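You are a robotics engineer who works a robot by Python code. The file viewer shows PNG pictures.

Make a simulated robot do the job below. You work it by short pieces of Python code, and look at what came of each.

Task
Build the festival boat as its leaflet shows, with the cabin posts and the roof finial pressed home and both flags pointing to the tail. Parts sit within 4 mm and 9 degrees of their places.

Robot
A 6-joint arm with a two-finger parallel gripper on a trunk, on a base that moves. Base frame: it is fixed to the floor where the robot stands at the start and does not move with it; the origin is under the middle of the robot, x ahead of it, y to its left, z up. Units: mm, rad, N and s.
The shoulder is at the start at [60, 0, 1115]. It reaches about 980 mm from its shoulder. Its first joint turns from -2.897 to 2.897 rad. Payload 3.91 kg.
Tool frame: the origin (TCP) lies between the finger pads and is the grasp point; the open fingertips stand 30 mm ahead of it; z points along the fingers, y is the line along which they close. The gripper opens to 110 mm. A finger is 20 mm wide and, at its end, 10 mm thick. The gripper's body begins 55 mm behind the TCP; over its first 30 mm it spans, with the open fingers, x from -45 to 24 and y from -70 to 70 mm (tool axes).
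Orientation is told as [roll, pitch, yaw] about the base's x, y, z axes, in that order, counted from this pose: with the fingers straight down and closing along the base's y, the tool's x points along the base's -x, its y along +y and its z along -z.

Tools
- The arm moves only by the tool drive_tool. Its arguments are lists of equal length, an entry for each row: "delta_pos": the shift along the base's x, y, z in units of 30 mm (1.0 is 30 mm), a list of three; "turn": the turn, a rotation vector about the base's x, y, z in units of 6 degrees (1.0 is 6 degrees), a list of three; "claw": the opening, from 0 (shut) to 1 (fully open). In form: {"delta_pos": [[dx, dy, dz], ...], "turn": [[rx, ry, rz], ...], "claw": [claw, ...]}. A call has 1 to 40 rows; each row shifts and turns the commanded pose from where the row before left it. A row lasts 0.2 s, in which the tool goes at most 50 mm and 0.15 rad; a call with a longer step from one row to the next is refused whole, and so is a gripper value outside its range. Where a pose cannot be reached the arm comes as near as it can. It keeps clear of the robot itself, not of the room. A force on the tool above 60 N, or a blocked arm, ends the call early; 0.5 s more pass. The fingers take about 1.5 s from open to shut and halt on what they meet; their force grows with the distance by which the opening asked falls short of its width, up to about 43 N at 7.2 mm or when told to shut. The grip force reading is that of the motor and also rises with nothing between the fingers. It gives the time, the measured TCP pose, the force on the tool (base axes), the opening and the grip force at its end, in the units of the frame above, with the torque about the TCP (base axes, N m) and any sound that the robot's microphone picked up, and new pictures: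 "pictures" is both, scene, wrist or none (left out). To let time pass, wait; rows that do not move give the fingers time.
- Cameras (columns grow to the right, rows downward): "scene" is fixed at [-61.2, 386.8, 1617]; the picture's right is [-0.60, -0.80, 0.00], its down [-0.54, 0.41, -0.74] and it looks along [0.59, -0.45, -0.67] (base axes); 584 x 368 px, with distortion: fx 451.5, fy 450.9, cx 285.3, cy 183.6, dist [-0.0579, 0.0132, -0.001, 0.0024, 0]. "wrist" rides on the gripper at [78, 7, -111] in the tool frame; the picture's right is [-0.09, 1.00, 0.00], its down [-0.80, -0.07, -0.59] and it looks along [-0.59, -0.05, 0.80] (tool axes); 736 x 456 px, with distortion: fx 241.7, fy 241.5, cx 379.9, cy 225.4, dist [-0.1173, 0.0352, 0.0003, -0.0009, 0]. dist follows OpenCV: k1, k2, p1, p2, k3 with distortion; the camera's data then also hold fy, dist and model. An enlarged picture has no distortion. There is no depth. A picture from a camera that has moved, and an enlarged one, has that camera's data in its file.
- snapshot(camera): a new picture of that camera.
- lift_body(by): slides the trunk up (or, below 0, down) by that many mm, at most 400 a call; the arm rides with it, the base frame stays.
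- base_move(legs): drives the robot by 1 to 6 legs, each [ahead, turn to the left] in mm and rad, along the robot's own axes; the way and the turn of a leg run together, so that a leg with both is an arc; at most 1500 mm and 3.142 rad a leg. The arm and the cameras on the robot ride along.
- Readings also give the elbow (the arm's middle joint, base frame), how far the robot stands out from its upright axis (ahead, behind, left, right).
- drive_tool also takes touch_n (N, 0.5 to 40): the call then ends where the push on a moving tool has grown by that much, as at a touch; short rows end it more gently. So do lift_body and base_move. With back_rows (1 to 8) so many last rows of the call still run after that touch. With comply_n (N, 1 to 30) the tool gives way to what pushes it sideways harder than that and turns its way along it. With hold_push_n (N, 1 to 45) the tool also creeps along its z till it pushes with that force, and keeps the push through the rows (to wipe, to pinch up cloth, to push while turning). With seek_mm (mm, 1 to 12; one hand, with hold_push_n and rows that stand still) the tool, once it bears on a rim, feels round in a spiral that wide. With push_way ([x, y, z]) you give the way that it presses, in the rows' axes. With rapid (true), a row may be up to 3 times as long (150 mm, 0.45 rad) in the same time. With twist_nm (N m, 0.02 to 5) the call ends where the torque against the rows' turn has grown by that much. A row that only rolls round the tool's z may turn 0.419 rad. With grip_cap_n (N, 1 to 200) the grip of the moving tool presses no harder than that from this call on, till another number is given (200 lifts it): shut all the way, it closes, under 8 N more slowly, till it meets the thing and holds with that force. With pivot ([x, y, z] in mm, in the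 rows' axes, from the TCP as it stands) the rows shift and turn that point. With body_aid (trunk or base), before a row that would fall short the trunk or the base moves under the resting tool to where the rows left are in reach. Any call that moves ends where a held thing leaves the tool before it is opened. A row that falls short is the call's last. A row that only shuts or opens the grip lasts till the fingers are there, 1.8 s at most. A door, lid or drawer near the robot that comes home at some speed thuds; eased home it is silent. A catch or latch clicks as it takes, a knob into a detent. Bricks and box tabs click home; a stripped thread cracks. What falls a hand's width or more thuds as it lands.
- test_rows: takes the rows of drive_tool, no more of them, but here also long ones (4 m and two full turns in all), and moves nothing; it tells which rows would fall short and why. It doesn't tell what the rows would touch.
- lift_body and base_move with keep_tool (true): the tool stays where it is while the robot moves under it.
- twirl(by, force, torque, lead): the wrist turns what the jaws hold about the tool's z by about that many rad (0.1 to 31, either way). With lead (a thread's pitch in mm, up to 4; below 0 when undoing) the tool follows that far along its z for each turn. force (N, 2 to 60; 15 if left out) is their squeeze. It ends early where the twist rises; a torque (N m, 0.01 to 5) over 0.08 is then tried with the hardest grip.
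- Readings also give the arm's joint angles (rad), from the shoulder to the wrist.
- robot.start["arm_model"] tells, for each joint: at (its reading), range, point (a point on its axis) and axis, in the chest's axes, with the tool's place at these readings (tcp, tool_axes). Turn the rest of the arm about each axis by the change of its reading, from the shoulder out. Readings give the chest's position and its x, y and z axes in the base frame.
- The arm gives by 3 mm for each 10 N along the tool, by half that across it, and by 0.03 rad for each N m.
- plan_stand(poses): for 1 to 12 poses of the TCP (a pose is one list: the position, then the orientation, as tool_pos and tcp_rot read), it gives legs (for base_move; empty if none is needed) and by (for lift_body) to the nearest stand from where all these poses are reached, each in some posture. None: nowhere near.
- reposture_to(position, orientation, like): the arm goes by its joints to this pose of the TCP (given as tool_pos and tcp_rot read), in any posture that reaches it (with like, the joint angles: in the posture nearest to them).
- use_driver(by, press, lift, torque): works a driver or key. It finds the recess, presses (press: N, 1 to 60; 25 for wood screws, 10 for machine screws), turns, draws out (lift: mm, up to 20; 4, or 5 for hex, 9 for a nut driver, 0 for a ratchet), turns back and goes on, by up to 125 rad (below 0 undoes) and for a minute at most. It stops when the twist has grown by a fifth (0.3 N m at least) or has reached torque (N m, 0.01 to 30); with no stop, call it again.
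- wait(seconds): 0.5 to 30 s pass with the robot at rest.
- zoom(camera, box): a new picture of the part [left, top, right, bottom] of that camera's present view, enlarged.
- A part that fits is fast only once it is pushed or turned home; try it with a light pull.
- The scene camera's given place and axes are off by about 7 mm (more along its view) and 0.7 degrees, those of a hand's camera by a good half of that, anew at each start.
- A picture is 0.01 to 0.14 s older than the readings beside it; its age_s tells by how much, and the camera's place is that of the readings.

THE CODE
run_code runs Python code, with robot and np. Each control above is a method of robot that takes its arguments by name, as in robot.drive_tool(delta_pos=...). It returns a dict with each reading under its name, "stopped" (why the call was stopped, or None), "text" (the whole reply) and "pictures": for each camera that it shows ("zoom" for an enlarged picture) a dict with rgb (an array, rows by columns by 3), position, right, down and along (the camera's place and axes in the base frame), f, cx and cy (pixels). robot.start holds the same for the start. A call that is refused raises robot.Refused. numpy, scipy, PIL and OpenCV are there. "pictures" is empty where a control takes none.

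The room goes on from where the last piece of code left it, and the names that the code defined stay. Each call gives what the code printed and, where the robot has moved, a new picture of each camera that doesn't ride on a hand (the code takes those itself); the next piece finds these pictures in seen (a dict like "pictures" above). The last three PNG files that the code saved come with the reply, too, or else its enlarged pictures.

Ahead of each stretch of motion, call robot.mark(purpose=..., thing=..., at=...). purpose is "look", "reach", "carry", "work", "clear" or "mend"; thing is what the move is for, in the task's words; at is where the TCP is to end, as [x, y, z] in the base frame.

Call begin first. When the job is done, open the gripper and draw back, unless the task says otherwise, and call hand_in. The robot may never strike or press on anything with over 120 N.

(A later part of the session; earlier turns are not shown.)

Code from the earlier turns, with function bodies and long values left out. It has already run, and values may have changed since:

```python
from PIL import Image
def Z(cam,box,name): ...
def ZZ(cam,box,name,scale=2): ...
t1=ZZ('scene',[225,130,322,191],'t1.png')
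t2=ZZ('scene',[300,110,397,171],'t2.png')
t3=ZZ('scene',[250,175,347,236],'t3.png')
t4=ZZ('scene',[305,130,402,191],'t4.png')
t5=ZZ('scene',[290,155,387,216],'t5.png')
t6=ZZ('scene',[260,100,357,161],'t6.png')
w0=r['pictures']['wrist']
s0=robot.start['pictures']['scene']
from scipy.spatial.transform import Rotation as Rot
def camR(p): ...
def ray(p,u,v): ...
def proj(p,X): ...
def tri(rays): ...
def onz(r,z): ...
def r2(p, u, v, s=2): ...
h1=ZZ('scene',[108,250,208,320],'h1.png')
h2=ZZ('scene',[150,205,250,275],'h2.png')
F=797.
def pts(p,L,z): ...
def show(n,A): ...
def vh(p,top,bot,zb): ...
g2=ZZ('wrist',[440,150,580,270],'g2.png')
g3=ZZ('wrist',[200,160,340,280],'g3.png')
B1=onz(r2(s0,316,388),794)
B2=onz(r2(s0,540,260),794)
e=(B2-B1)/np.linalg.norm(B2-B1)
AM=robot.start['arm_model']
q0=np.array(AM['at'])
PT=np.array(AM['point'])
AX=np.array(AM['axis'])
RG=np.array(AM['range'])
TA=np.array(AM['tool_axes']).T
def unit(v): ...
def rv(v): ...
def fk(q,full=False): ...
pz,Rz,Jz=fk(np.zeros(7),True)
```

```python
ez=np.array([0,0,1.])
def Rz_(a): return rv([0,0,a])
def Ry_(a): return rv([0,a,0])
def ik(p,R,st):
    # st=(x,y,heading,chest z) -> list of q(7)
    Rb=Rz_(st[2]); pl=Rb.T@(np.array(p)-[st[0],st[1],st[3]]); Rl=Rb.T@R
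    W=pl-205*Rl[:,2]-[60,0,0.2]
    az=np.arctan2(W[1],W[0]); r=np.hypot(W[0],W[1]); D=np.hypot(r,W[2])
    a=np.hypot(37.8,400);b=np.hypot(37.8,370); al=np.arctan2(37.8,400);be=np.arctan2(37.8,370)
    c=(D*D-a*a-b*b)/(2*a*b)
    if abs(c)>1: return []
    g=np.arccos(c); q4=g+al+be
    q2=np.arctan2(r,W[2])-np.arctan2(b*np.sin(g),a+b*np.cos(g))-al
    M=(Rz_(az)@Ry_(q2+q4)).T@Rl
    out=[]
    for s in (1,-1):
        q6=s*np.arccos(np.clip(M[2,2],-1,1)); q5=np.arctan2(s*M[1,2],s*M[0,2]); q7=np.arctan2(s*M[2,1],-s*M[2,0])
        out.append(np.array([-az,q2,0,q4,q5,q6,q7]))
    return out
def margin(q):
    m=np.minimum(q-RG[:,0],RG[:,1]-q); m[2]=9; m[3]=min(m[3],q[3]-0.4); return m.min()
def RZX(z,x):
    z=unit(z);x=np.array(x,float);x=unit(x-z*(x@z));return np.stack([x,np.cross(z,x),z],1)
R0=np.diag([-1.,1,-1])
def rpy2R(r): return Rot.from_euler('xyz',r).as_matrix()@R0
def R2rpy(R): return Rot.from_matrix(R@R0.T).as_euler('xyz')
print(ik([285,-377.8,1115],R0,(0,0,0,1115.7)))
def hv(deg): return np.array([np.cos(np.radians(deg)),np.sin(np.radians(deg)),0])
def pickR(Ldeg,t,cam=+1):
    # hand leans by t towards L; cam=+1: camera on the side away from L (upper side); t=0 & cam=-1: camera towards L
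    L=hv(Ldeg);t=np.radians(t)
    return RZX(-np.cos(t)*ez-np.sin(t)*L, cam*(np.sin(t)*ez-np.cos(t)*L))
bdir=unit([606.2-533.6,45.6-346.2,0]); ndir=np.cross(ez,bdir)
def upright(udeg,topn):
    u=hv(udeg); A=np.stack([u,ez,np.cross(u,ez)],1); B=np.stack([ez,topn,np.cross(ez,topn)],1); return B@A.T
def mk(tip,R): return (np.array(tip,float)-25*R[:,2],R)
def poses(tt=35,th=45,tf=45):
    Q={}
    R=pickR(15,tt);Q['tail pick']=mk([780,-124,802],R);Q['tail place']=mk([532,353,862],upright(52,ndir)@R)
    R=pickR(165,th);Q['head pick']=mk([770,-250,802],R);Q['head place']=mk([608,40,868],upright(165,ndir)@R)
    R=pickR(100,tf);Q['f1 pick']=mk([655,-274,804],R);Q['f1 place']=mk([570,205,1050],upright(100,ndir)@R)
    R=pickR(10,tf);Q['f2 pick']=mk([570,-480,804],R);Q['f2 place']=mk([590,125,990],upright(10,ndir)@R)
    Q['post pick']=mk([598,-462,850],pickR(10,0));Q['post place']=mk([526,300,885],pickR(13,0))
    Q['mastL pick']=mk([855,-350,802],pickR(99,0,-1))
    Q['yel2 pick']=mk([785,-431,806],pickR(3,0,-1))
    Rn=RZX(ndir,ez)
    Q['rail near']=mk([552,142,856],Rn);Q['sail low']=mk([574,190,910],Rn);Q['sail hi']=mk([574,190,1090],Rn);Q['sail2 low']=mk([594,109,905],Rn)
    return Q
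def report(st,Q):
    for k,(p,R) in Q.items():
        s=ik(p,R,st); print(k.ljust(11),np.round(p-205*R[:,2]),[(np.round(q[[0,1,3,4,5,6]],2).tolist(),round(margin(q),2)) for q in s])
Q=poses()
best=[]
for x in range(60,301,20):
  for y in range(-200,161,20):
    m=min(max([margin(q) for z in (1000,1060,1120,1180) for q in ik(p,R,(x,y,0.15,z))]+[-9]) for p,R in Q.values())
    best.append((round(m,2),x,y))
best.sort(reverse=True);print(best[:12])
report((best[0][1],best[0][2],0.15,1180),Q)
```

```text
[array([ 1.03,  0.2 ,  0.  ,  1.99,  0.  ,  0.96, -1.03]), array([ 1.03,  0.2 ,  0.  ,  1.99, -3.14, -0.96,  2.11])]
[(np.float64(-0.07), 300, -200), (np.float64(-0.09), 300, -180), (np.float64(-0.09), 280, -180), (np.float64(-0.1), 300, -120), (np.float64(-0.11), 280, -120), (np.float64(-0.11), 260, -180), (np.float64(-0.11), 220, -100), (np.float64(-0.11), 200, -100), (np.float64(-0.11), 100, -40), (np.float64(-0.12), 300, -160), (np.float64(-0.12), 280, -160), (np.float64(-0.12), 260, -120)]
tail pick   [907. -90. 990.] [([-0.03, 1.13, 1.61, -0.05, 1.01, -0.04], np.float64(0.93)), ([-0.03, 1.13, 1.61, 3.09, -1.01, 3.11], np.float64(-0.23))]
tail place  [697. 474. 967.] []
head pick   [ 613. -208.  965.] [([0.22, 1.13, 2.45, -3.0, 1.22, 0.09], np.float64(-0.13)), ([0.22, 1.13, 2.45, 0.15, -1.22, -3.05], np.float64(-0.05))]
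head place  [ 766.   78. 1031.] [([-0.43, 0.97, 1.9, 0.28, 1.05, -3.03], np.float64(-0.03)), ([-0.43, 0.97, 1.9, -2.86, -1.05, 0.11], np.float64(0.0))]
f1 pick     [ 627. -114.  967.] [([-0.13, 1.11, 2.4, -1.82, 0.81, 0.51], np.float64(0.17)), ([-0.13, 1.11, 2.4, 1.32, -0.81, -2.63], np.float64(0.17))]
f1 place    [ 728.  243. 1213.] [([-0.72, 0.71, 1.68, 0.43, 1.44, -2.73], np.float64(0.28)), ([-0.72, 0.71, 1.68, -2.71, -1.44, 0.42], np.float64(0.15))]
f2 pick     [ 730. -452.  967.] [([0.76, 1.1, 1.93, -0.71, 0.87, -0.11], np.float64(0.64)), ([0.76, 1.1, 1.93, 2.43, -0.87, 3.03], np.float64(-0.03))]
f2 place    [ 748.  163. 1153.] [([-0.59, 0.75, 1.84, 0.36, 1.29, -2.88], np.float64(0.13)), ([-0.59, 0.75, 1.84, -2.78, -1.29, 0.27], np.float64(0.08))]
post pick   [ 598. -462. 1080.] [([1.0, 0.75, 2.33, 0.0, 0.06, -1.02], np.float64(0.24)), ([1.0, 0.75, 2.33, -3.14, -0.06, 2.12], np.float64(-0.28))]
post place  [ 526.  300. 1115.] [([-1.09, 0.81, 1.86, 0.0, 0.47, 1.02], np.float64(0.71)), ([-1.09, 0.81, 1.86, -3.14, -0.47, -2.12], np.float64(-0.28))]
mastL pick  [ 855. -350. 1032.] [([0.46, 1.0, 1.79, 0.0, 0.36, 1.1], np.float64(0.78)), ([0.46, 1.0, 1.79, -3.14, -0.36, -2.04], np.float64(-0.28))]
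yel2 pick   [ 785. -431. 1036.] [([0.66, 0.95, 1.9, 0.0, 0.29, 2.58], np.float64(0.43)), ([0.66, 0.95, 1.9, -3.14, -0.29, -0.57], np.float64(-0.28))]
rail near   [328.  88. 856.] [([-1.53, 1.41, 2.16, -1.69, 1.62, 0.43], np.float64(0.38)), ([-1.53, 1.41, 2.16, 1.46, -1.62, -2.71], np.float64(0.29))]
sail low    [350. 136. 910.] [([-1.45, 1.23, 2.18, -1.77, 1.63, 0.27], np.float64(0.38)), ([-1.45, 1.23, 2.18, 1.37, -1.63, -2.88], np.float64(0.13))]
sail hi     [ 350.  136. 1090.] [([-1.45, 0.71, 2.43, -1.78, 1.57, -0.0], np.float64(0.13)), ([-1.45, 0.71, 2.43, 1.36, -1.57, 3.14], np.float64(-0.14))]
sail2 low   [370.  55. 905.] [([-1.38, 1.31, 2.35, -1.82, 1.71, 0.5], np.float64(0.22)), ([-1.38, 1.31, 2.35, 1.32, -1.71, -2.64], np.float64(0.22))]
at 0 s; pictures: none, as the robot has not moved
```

```python
def bestm(p,R,x,y,zs=(1060,1120,1180)):
    return max([margin(q) for z in zs for q in ik(p,R,(x,y,0.15,z))]+[-1])
xs=list(range(60,261,40)); ys=list(range(-240,201,40))
def table(name,pl):
    print(name); print('      ',' '.join('%5d'%y for y in ys))
    for x in xs: print('%5d '%x,' '.join('%5.2f'%min(bestm(p,R,x,y) for p,R in pl) for y in ys))
def pp(pick,place,L,u,t,cam):
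    R=pickR(L,t,cam); return [mk(pick,R),mk(place,upright(u,ndir)@R)]
a_=pp([780,-124,802],[532,353,862],15,52,36,1)
table('tail pick',a_[:1]);table('tail place',a_[1:])
table('tail place L=25',pp([780,-124,802],[532,353,862],25,52,36,1)[1:])
for L in (150,165,175):
    table('head L%d'%L,pp([770,-250,802],[608,40,868],L,165,45,1))
table('head cam- t30',pp([770,-250,802],[608,40,868],165,165,30,-1))
for t,c in ((45,1),(35,1),(35,-1)):
    table('f1 %d %d'%(t,c),pp([655,-274,804],[570,205,1050],100,100,t,c))
    table('f2 %d %d'%(t,c),pp([570,-480,804],[590,125,990],10,10,t,c))
```

```text
tail pick
        -240  -200  -160  -120   -80   -40     0    40    80   120   160   200
   60  -1.00 -1.00 -1.00 -1.00 -1.00 -1.00 -1.00 -1.00 -1.00 -1.00 -1.00 -1.00
  100   0.04  0.15  0.21  0.24  0.24  0.21  0.16  0.06 -1.00 -1.00 -1.00 -1.00
  140   0.41  0.44  0.47  0.48  0.49  0.49  0.47  0.42  0.40  0.32  0.17 -1.00
  180   0.60  0.63  0.65  0.66  0.67  0.67  0.65  0.61  0.59  0.56  0.48  0.41
  220   0.73  0.76  0.77  0.79  0.79  0.79  0.79  0.78  0.76  0.71  0.66  0.61
  260   0.84  0.87  0.87  0.88  0.88  0.87  0.87  0.85  0.84  0.82  0.79  0.74
tail place
        -240  -200  -160  -120   -80   -40     0    40    80   120   160   200
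   60  -1.00 -1.00 -1.00 -1.00 -1.00 -0.34 -0.12  0.02  0.13  0.21  0.28  0.34
  100  -1.00 -1.00 -1.00 -1.00 -0.31 -0.09  0.05  0.16  0.25  0.32  0.38  0.44
  140  -1.00 -1.00 -1.00 -0.34 -0.08  0.07  0.18  0.27  0.35  0.42  0.48  0.53
  180  -1.00 -1.00 -1.00 -0.10  0.06  0.18  0.28  0.36  0.44  0.50  0.57  0.57
  220  -1.00 -1.00 -0.15  0.04  0.18  0.28  0.37  0.45  0.52  0.59  0.61  0.59
  260  -1.00 -0.23  0.00  0.15  0.27  0.36  0.44  0.52  0.59  0.64  0.62  0.61
tail place L=25
        -240  -200  -160  -120   -80   -40     0    40    80   120   160   200
   60  -1.00 -1.00 -1.00 -1.00 -1.00 -0.18 -0.00  0.12  0.21  0.29  0.35  0.34
  100  -1.00 -1.00 -1.00 -1.00 -0.14  0.04  0.16  0.25  0.33  0.39  0.39  0.36
  140  -1.00 -1.00 -1.00 -0.14  0.05  0.18  0.28  0.36  0.43  0.43  0.41  0.39
  180  -1.00 -1.00 -0.16  0.05  0.19  0.29  0.37  0.45  0.48  0.45  0.42  0.40
  220  -1.00 -1.00  0.02  0.18  0.29  0.38  0.46  0.52  0.49  0.47  0.44  0.42
  260  -1.00 -0.02  0.16  0.28  0.38  0.46  0.54  0.54  0.52  0.49  0.46  0.43
head L150
        -240  -200  -160  -120   -80   -40     0    40    80   120   160   200
   60   0.22  0.19  0.16  0.12  0.09  0.06  0.02 -0.00 -0.02 -0.13  0.11  0.17
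  100   0.25  0.22  0.18  0.15  0.12  0.09  0.02 -0.04 -0.11 -0.07  0.09  0.19
  140   0.28  0.24  0.20  0.17  0.13  0.03 -0.05 -0.10 -0.12 -0.04  0.08  0.21
  180   0.29  0.26  0.22  0.17  0.06 -0.05 -0.10 -0.13 -0.10 -0.03  0.09  0.24
  220   0.31  0.26  0.20  0.10 -0.01 -0.11 -0.13 -0.13 -0.09 -0.01  0.12  0.28
  260   0.26  0.21  0.12  0.05 -0.06 -0.12 -0.14 -0.12 -0.07  0.04  0.17  0.31
head L165
        -240  -200  -160  -120   -80   -40     0    40    80   120   160   200
   60   0.04 -0.01 -0.06 -0.10 -0.13 -0.09 -0.04  0.00  0.04  0.09  0.14  0.18
  100   0.05 -0.00 -0.06 -0.11 -0.14 -0.10 -0.06 -0.01  0.03  0.07  0.12  0.16
  140   0.05 -0.00 -0.09 -0.13 -0.13 -0.11 -0.07 -0.03  0.01  0.06  0.10  0.14
  180   0.06 -0.04 -0.12 -0.14 -0.12 -0.12 -0.08 -0.04 -0.00  0.04  0.08  0.13
  220   0.05 -0.07 -0.12 -0.14 -0.12 -0.13 -0.09 -0.06 -0.02  0.02  0.06  0.12
  260   0.03 -0.07 -0.12 -0.12 -0.10 -0.14 -0.10 -0.07 -0.03  0.02  0.09  0.16
head L175
        -240  -200  -160  -120   -80   -40     0    40    80   120   160   200
   60  -0.07 -0.14 -0.06 -0.02  0.03  0.07  0.11  0.15  0.20  0.24  0.29  0.34
  100  -0.10 -0.13 -0.08 -0.01  0.03  0.07  0.10  0.15  0.19  0.23  0.28  0.33
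  140  -0.12 -0.13 -0.10 -0.01  0.03  0.07  0.10  0.14  0.18  0.23  0.27  0.32
  180  -0.13 -0.13 -0.11 -0.00  0.04  0.07  0.10  0.14  0.18  0.22  0.26  0.31
  220  -0.12 -0.13 -0.10  0.01  0.04  0.07  0.10  0.13  0.17  0.21  0.25  0.30
  260  -0.11 -0.12 -0.07  0.02  0.05  0.08  0.10  0.13  0.17  0.21  0.25  0.29
head cam- t30
        -240  -200  -160  -120   -80   -40     0    40    80   120   160   200
   60  -0.15 -0.05  0.02  0.08  0.13  0.16  0.19  0.20  0.21  0.22  0.22  0.21
  100   0.07  0.14  0.19  0.23  0.27  0.30  0.32  0.33  0.34  0.35  0.35  0.34
  140   0.22  0.27  0.32  0.36  0.39  0.41  0.43  0.45  0.46  0.46  0.46  0.45
  180   0.34  0.39  0.43  0.47  0.50  0.52  0.54  0.55  0.56  0.57  0.56  0.56
  220   0.37  0.38  0.39  0.42  0.45  0.50  0.56  0.63  0.66  0.66  0.66  0.65
  260   0.26  0.27  0.28  0.31  0.35  0.40  0.46  0.53  0.61  0.70  0.73  0.74
f1 45 1
        -240  -200  -160  -120   -80   -40     0    40    80   120   160   200
   60  -0.15  0.03  0.11  0.12  0.09  0.05 -0.01 -0.07 -0.13 -0.09 -0.03  0.02
  100   0.09  0.17  0.18  0.15  0.10  0.06  0.00 -0.06 -0.12 -0.11 -0.05  0.01
  140   0.21  0.24  0.22  0.16  0.13  0.07  0.02 -0.04 -0.10 -0.12 -0.06 -0.00
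  180   0.30  0.26  0.23  0.21  0.15  0.09  0.03 -0.03 -0.09 -0.13 -0.07 -0.01
  220   0.31  0.30  0.25  0.22  0.17  0.11  0.05 -0.01 -0.07 -0.13 -0.09 -0.02
  260   0.29  0.26  0.24  0.24  0.19  0.13  0.07  0.01 -0.05 -0.11 -0.10 -0.03
f2 45 1
        -240  -200  -160  -120   -80   -40     0    40    80   120   160   200
   60   0.12  0.11  0.07  0.03 -0.03 -0.08 -0.14 -1.00 -1.00 -1.00 -1.00 -1.00
  100   0.18  0.13  0.09  0.03 -0.02 -0.07 -0.12 -0.10 -1.00 -1.00 -1.00 -1.00
  140   0.18  0.16  0.10  0.05 -0.01 -0.06 -0.11 -0.12 -0.06 -1.00 -1.00 -1.00
  180   0.22  0.17  0.11  0.06  0.01 -0.05 -0.10 -0.13 -0.08 -0.02 -1.00 -1.00
  220   0.23  0.18  0.13  0.07  0.02 -0.03 -0.08 -0.14 -0.09 -0.03 -0.11 -1.00
  260   0.25  0.19  0.14  0.09  0.04 -0.02 -0.07 -0.12 -0.10 -0.04  0.01 -1.00
f1 35 1
        -240  -200  -160  -120   -80   -40     0    40    80   120   160   200
   60  -1.00 -0.27 -0.12 -0.04  0.02  0.02 -0.02 -0.07 -0.13 -0.09 -0.03  0.01
  100  -0.16 -0.04  0.03  0.09  0.08  0.04 -0.01 -0.06 -0.12 -0.11 -0.05  0.01
  140   0.01  0.08  0.14  0.13  0.10  0.05  0.01 -0.04 -0.10 -0.12 -0.06 -0.01
  180   0.12  0.18  0.19  0.17  0.11  0.09  0.03 -0.03 -0.09 -0.13 -0.08 -0.02
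  220   0.21  0.25  0.21  0.17  0.16  0.10  0.04 -0.02 -0.07 -0.13 -0.09 -0.03
  260   0.24  0.22  0.21  0.20  0.17  0.11  0.06  0.00 -0.06 -0.12 -0.10 -0.04
f2 35 1
        -240  -200  -160  -120   -80   -40     0    40    80   120   160   200
   60  -0.18 -0.05  0.03  0.01 -0.03 -0.08 -0.14 -0.13 -1.00 -1.00 -1.00 -1.00
  100   0.03  0.10  0.08  0.03 -0.02 -0.07 -0.12 -0.10 -0.05 -1.00 -1.00 -1.00
  140   0.16  0.13  0.08  0.05 -0.01 -0.06 -0.11 -0.12 -0.07 -1.00 -1.00 -1.00
  180   0.18  0.13  0.11  0.05  0.00 -0.05 -0.10 -0.13 -0.08 -0.03 -1.00 -1.00
  220   0.19  0.17  0.12  0.06  0.01 -0.04 -0.09 -0.14 -0.09 -0.04  0.01 -1.00
  260   0.23  0.18  0.12  0.07  0.02 -0.03 -0.08 -0.13 -0.10 -0.05 -0.00 -0.01
f1 35 -1
        -240  -200  -160  -120   -80   -40     0    40    80   120   160   200
   60  -1.00 -0.27 -0.12 -0.04  0.02  0.07  0.11  0.14  0.16  0.19  0.21  0.22
  100  -0.16 -0.04  0.03  0.09  0.13  0.17  0.20  0.23  0.26  0.28  0.30  0.31
  140   0.01  0.08  0.14  0.18  0.23  0.26  0.29  0.32  0.34  0.36  0.38  0.39
  180   0.12  0.18  0.23  0.27  0.31  0.34  0.37  0.40  0.42  0.44  0.45  0.47
  220   0.21  0.26  0.31  0.32  0.33  0.36  0.40  0.45  0.49  0.51  0.53  0.54
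  260   0.24  0.22  0.21  0.21  0.23  0.26  0.30  0.35  0.41  0.47  0.45  0.44
f2 35 -1
        -240  -200  -160  -120   -80   -40     0    40    80   120   160   200
   60  -0.18 -0.05  0.03  0.08  0.13  0.16  0.20 -0.13 -1.00 -1.00 -1.00 -1.00
  100   0.03  0.10  0.16  0.20  0.24  0.27  0.30  0.32 -0.05 -1.00 -1.00 -1.00
  140   0.16  0.22  0.26  0.30  0.34  0.37  0.39  0.42  0.35 -1.00 -1.00 -1.00
  180   0.18  0.22  0.28  0.34  0.40  0.46  0.48  0.50  0.52  0.31 -1.00 -1.00
  220   0.25  0.28  0.30  0.32  0.39  0.45  0.52  0.59  0.60  0.51  0.21 -1.00
  260   0.34  0.36  0.38  0.39  0.39  0.44  0.51  0.54  0.51  0.50  0.43 -0.01
at 0 s; pictures: none, as the robot has not moved
```

```python
import time
xs=[180,200,220,240]; ys=[-40,0,20,40,60,80]
table('tail',pp([785,-122,802],[531,358,866],15,53,29,1))
table('head t15',pp([770,-250,802],[608,40,868],160,165,15,-1))
table('head t20',pp([770,-250,802],[608,40,868],160,165,20,-1))
Rt=rpy2R(robot.start['tcp_rot']); pt=np.array(robot.start['tool_pos'])
print('cam in tool',Rt.T@(w0['position']-pt)); print(np.round(camR(w0)@Rt,4).tolist())
Cn=np.array([78,7,-111.]); CR=camR(w0)@Rt
def toolcam(p):
    q=dict(p); q['position']=Cn; q['right'],q['down'],q['along']=CR; return q
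for p,L in ((g2,[(10,55,30),(-10,55,30)]),(g3,[(10,-55,30),(-10,-55,30)])):
    print((proj(toolcam(p),L)+.5)*2-.5)
print(open('now.json').read()[:600])
```

```text
tail
         -40     0    20    40    60    80
  180   0.07  0.17  0.21  0.25  0.29  0.32
  200   0.12  0.22  0.26  0.30  0.33  0.37
  220   0.17  0.26  0.30  0.34  0.38  0.41
  240   0.22  0.30  0.34  0.38  0.42  0.45
head t15
         -40     0    20    40    60    80
  180   0.23  0.25  0.26  0.27  0.28  0.28
  200   0.29  0.31  0.32  0.33  0.33  0.34
  220   0.34  0.36  0.37  0.38  0.39  0.39
  240   0.39  0.42  0.42  0.43  0.44  0.44
head t20
         -40     0    20    40    60    80
  180   0.33  0.35  0.36  0.37  0.37  0.38
  200   0.38  0.40  0.41  0.42  0.42  0.43
  220   0.43  0.45  0.46  0.47  0.48  0.48
  240   0.48  0.51  0.51  0.52  0.53  0.53
cam in tool [  78.11    5.71 -112.42]
[[-0.088, 0.9961, 0.0019], [-0.8005, -0.0695, -0.5953], [-0.5928, -0.0539, 0.8035]]
[[369.18 206.1 ]
 [343.45 398.53]]
[[ 953.1   221.84]
 [1013.5   403.61]]
{"scene": "pics/001_scene"}
at 0 s; pictures: none, as the robot has not moved
```

```python
from scipy.interpolate import CubicSpline, PchipInterpolator
from scipy.spatial.transform import Slerp, RotationSpline
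LOG=[]
class S: pass
def upd(r,show=True):
    S.r=r; S.p=np.array(r['tool_pos'],float); S.R=rpy2R(r['tcp_rot']); S.q=np.array(r['joint angles'],float); S.open=r['opening']
    b=r['robot x, y, heading']; c=r['chest position']; S.st=(c[0],c[1],np.arctan2(r['chest axes'][0][1],r['chest axes'][0][0]),c[2])
    LOG.append({k:v for k,v in r.items() if k not in('pictures',)})
    if show: print('t',r['time_s'],'stop:',r['stopped'],'p',r['tool_pos'],'rot',r['tcp_rot'],'F',r['force'],'M',r['moment'],'open',r['opening'],'gf',r['gripper_force'],'q',r['joint angles'],'chest',c)
    return r
robot.mark(purpose='reach',thing='tail',at=[797,-119,824])
r=upd(robot.lift_body(by=62)); print(r['text'])
r=upd(robot.base_move(legs=[[215,0.15]])); print(r['text'])
print({k:v for k,v in r['pictures']['scene'].items() if k!='rgb'})
```

```text
t 1.3 stop: None p [284.7, -376.7, 1174.8] rot [0.001, 0.001, 0.0] F [0.0, -0.5, 0.3] M [0.01, -0.04, 0.02] open 110.0 gf 0.1 q [1.033, 0.194, 0.0, 1.986, 0.0, 0.962, -1.033] chest [0.3, 0.9, 1178.3]
time_s: 1.3
tool_pos: [284.7, -376.7, 1174.8]
tcp_rot: [0.001, 0.001, 0.0]
force: [0.0, -0.5, 0.3]
moment: [0.01, -0.04, 0.02]
opening: 110.0
gripper_force: 0.1
joint angles: [1.033, 0.194, 0.0, 1.986, 0.0, 0.962, -1.033]
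elbow: [117.7, -98.1, 1563.4]
trunk travel left (down, up): [-602.0, 8.0]
robot x, y, heading: [-0.2, 1.4, 0.001]
stands out: [340.0, 260.0, 263.0, 447.0]
chest position: [0.3, 0.9, 1178.3]
chest axes: [[1.0, 0.0, -0.0001], [0.0, 1.0, 0.0], [0.0001, 0.0, 1.0]]
t 3.4 stop: None p [557.7, -317.3, 1175.7] rot [0.0, 0.0, 0.157] F [0.2, -0.3, 0.6] M [0.05, -0.01, -0.03] open 110.0 gf 0.1 q [1.035, 0.194, 0.0, 1.986, 0.0, 0.963, -1.033] chest [217.8, 11.7, 1176.1]
time_s: 3.4
tool_pos: [557.7, -317.3, 1175.7]
tcp_rot: [0.0, 0.0, 0.157]
force: [0.2, -0.3, 0.6]
moment: [0.05, -0.01, -0.03]
opening: 110.0
gripper_force: 0.1
joint angles: [1.035, 0.194, 0.0, 1.986, 0.0, 0.963, -1.033]
elbow: [351.9, -67.1, 1564.2]
trunk travel left (down, up): [-602.0, 8.0]
robot x, y, heading: [218.1, 12.7, 0.162]
stands out: [339.0, 260.0, 263.0, 448.0]
chest position: [217.8, 11.7, 1176.1]
chest axes: [[0.9879, 0.1551, 0.0008], [-0.1551, 0.9879, 0.0], [-0.0008, -0.0001, 1.0]]
{'position': array([ -61.2,  386.8, 1617. ]), 'right': array([-0.6, -0.8,  0. ]), 'down': array([-0.54,  0.41, -0.74]), 'along': array([ 0.59, -0.45, -0.67]), 'f': 451.5, 'cx': 285.3, 'cy': 183.6, 'fy': 450.9, 'dist': array([-0.06,  0.01, -0.  ,  0.  ,  0.  ]), 'model': 'radial', 'age_s': 0.124}
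at 3 s; pictures: scene
```

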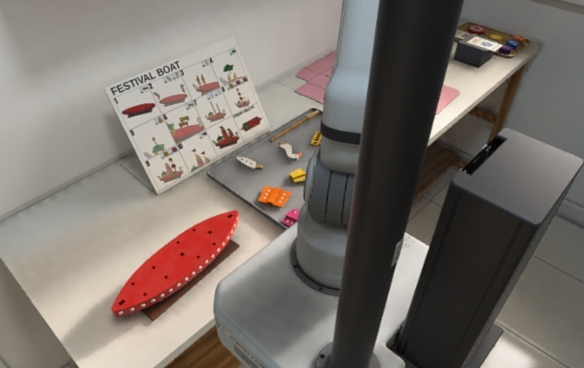

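```python
VIEWS={}
def view(name,save=True):
    r=robot.snapshot(camera='wrist'); p=r['pictures']['wrist']
    VIEWS[name]=dict(p=p,tp=S.p.copy(),tR=S.R.copy(),q=S.q.copy(),open=S.open,st=S.st)
    p['view']=name
    print(name,'cam in tool',S.R.T@(p['position']-S.p),'drot',Rot.from_matrix((camR(p)@S.R)@CR.T).as_rotvec()*1000)
    if save: Image.fromarray(p['rgb']).resize((1472,912),Image.LANCZOS).save(name+'.png')
    S.view=name
    return p
def WZ(box,name,scale=2):
    p=ZZ('wrist',[int(round(b)) for b in box],name+'.png',scale); p['view']=S.view; return p
w1=view('w1')
print(proj(w1,[[780,-124,805],[760,-250,805],[589,-254,805],[570,-470,805],[526,-230,805],[530,-90,805]]))
```

```text
w1 cam in tool [  78.35    7.14 -112.9 ] drot [-1.47 -1.43 -3.02]
[[453.48 210.79]
 [402.76 200.36]
 [411.12 124.41]
 [298.09 107.36]
 [428.7   90.55]
 [500.98 101.14]]
at 3 s; pictures: w1.png
```

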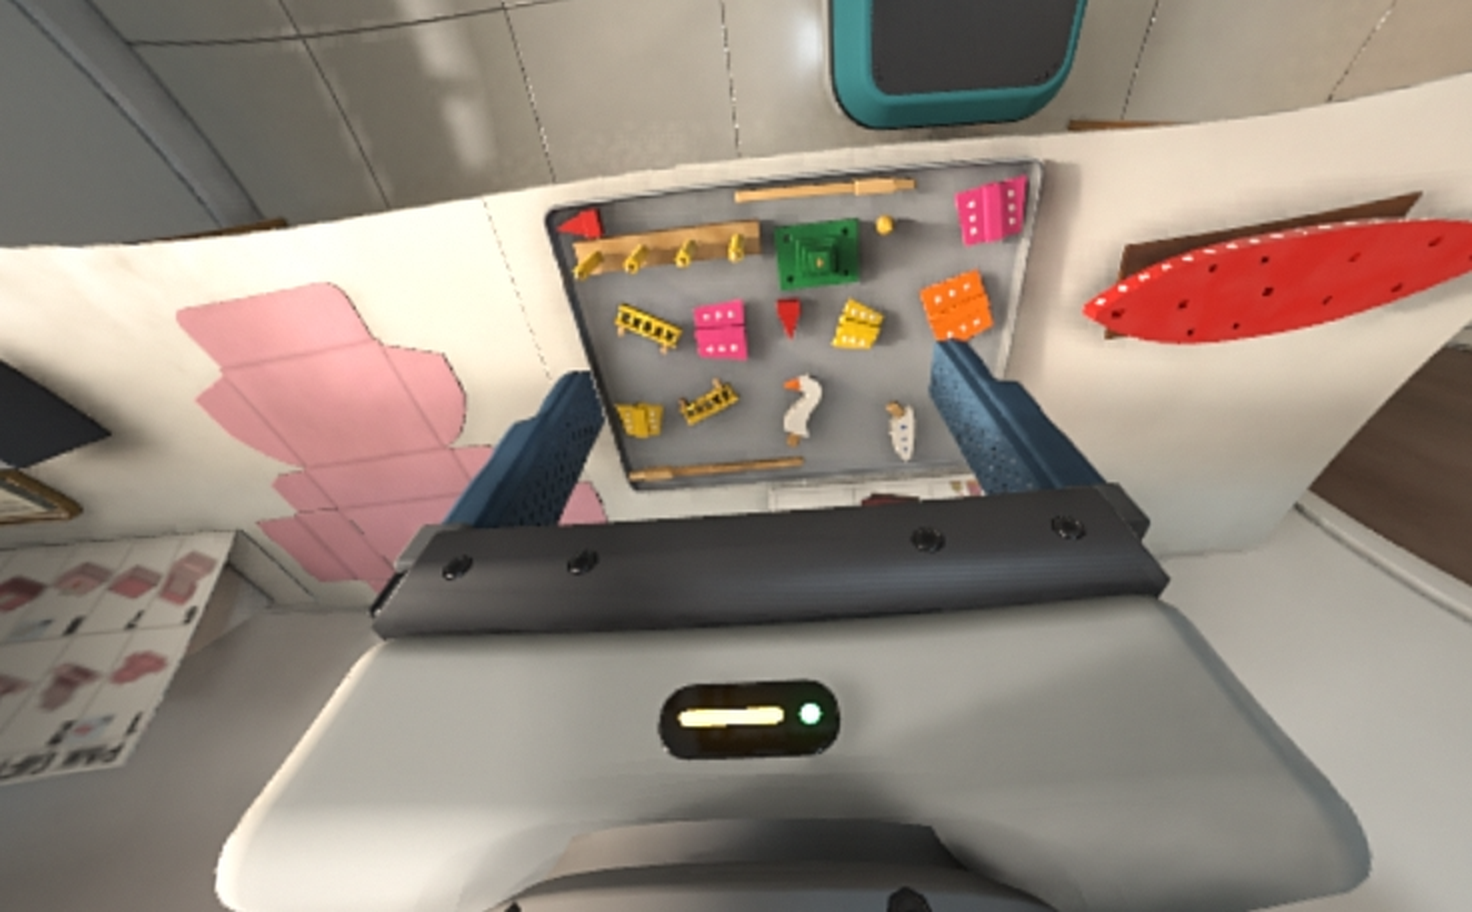

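```python
w1a=WZ([380,178,500,252],'w1a')
w1b=WZ([395,75,525,155],'w1b')
w1c=WZ([268,85,398,165],'w1c')
```

```text
at 3 s; pictures: w1a.png, w1b.png, w1c.png
```

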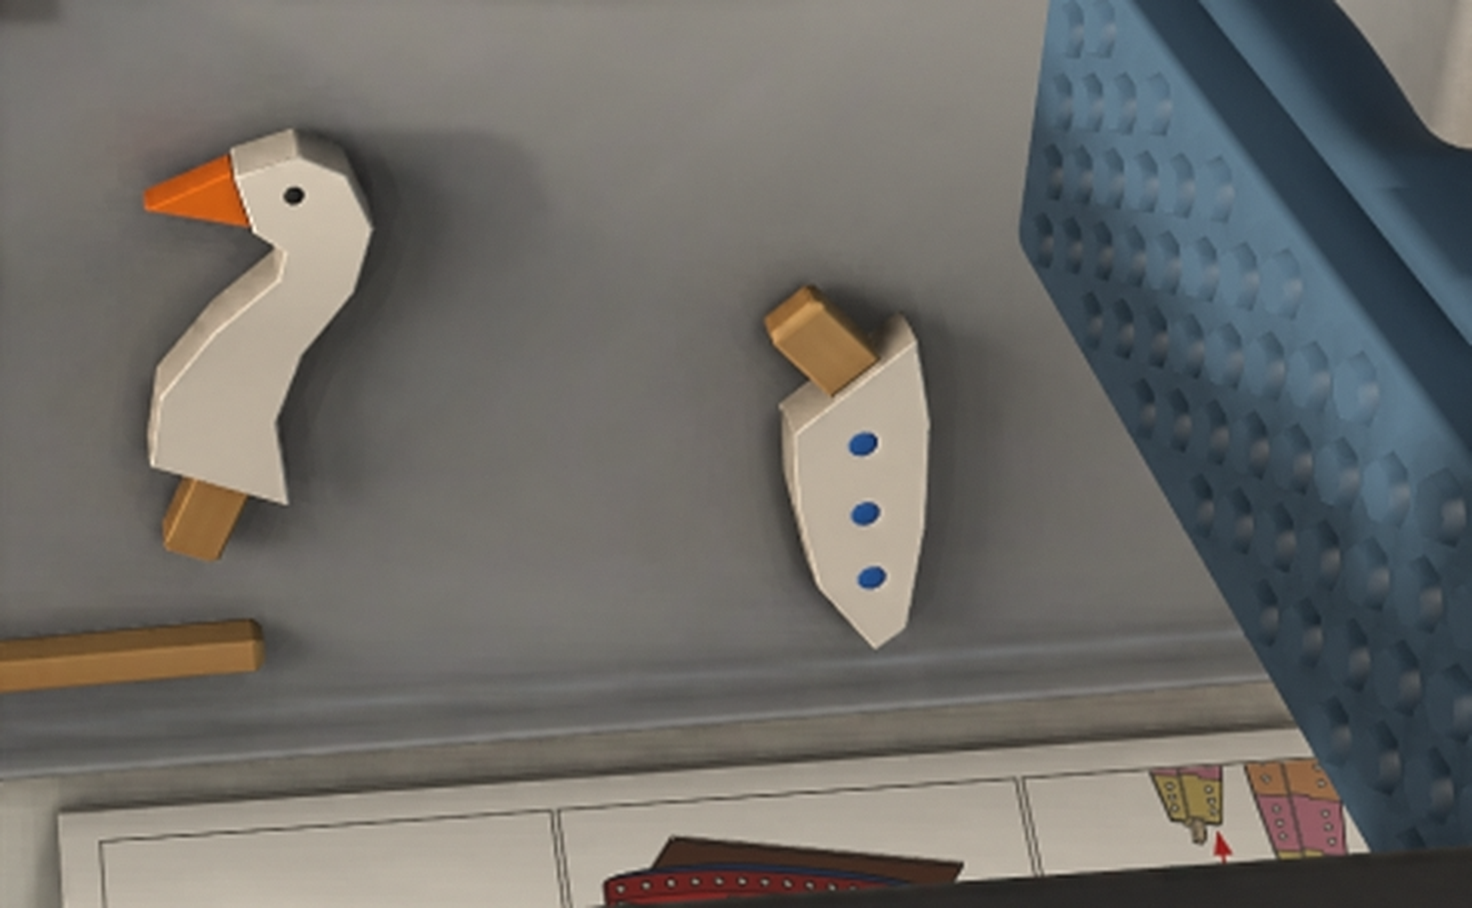

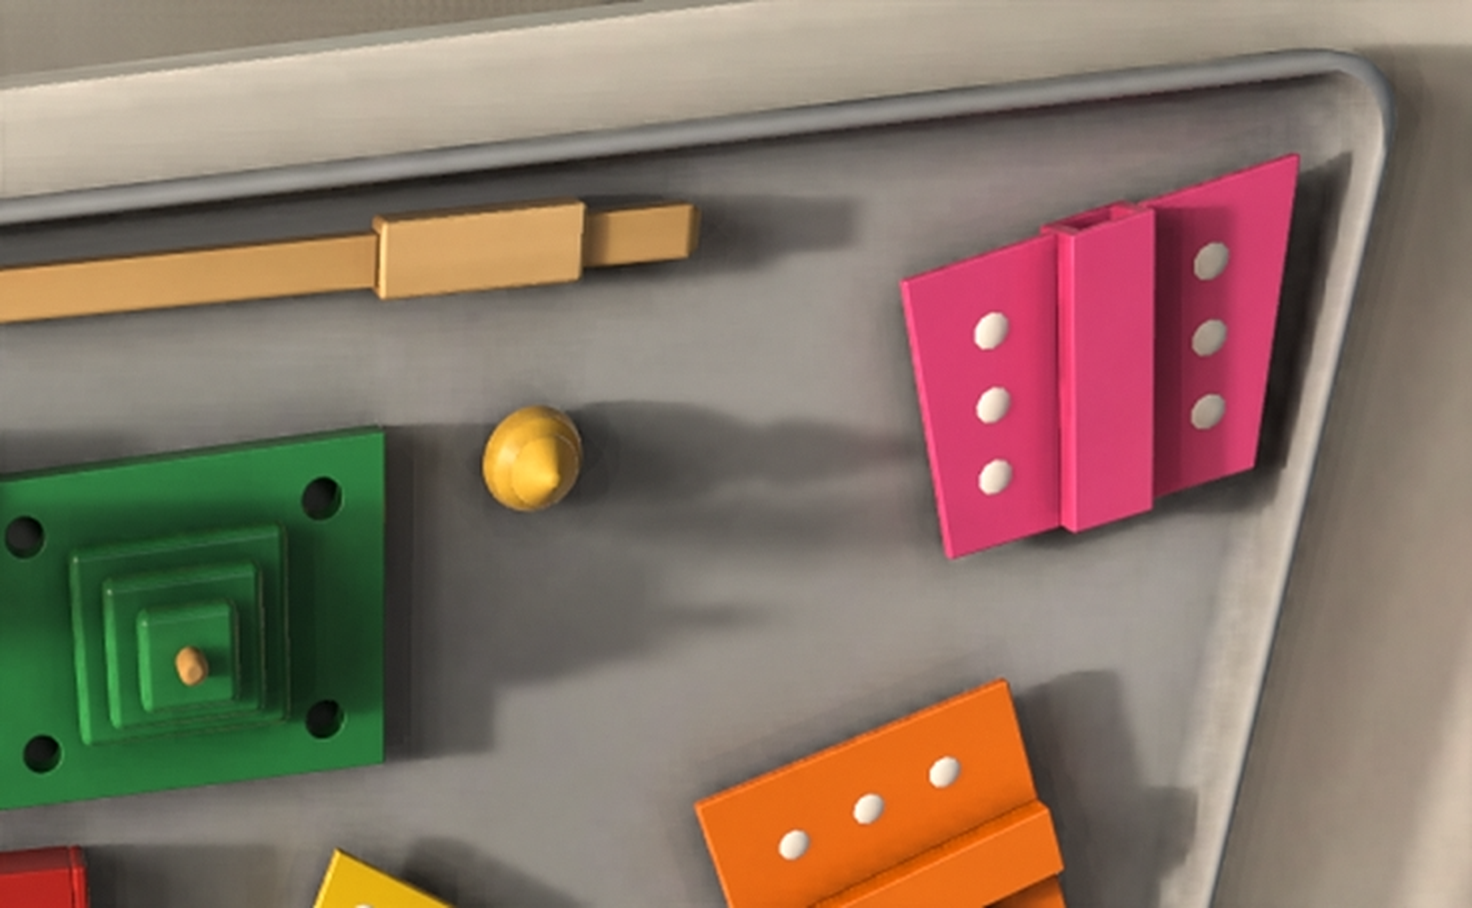

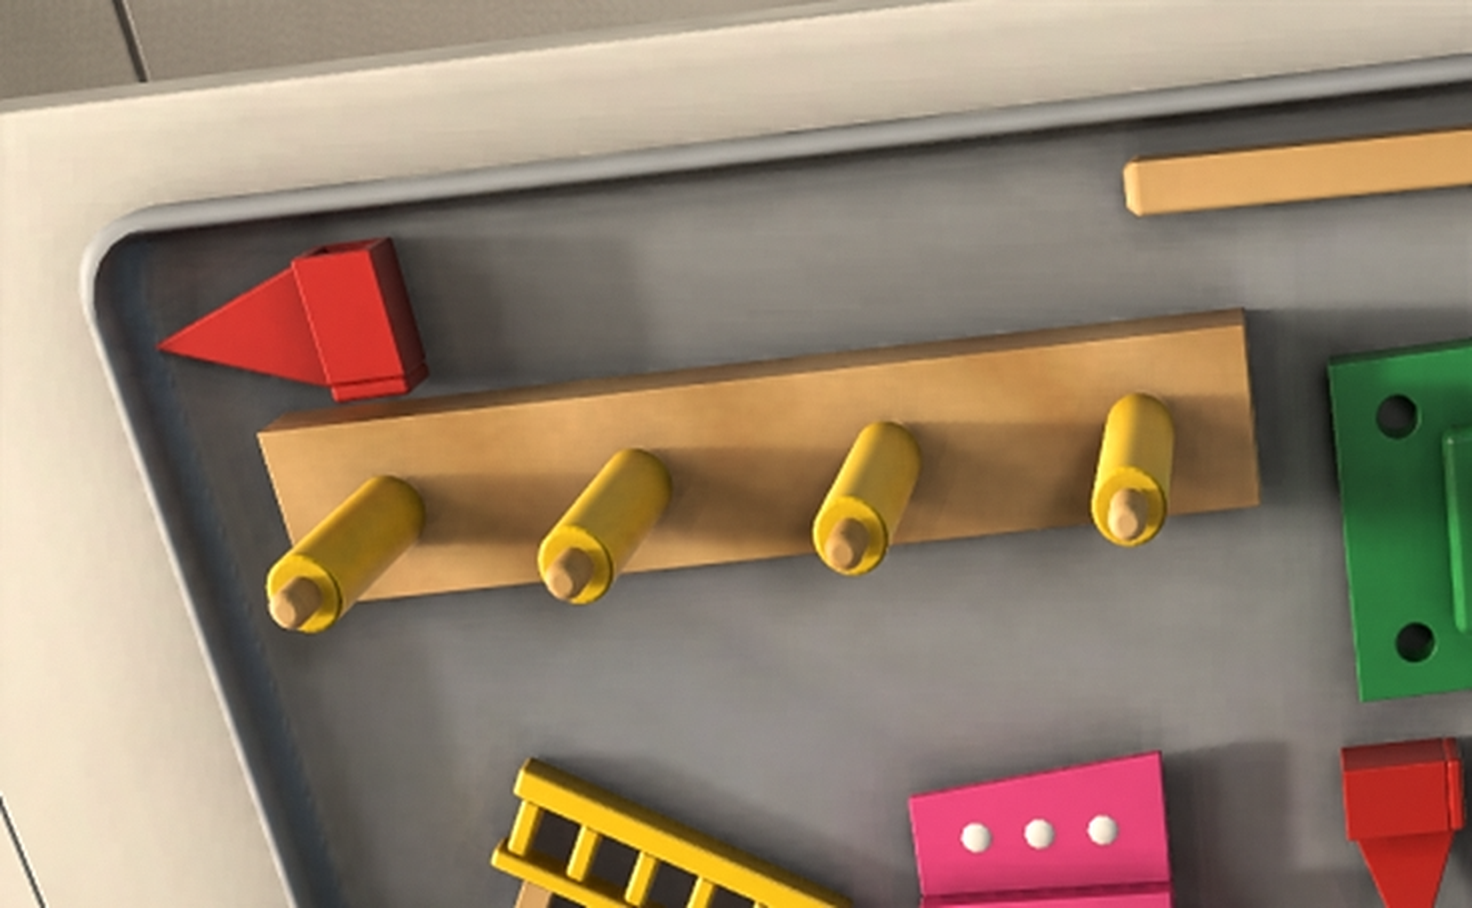

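```python
w1d=WZ([290,170,420,250],'w1d')
w1e=WZ([535,100,665,180],'w1e')
w1f=WZ([340,125,510,190],'w1f')
w1g=robot.zoom(camera='wrist',box=[620,95,736,170])['pictures']['zoom']; w1g['view']='w1'
```

```text
at 3 s; pictures: w1d.png, w1e.png, w1f.png
```

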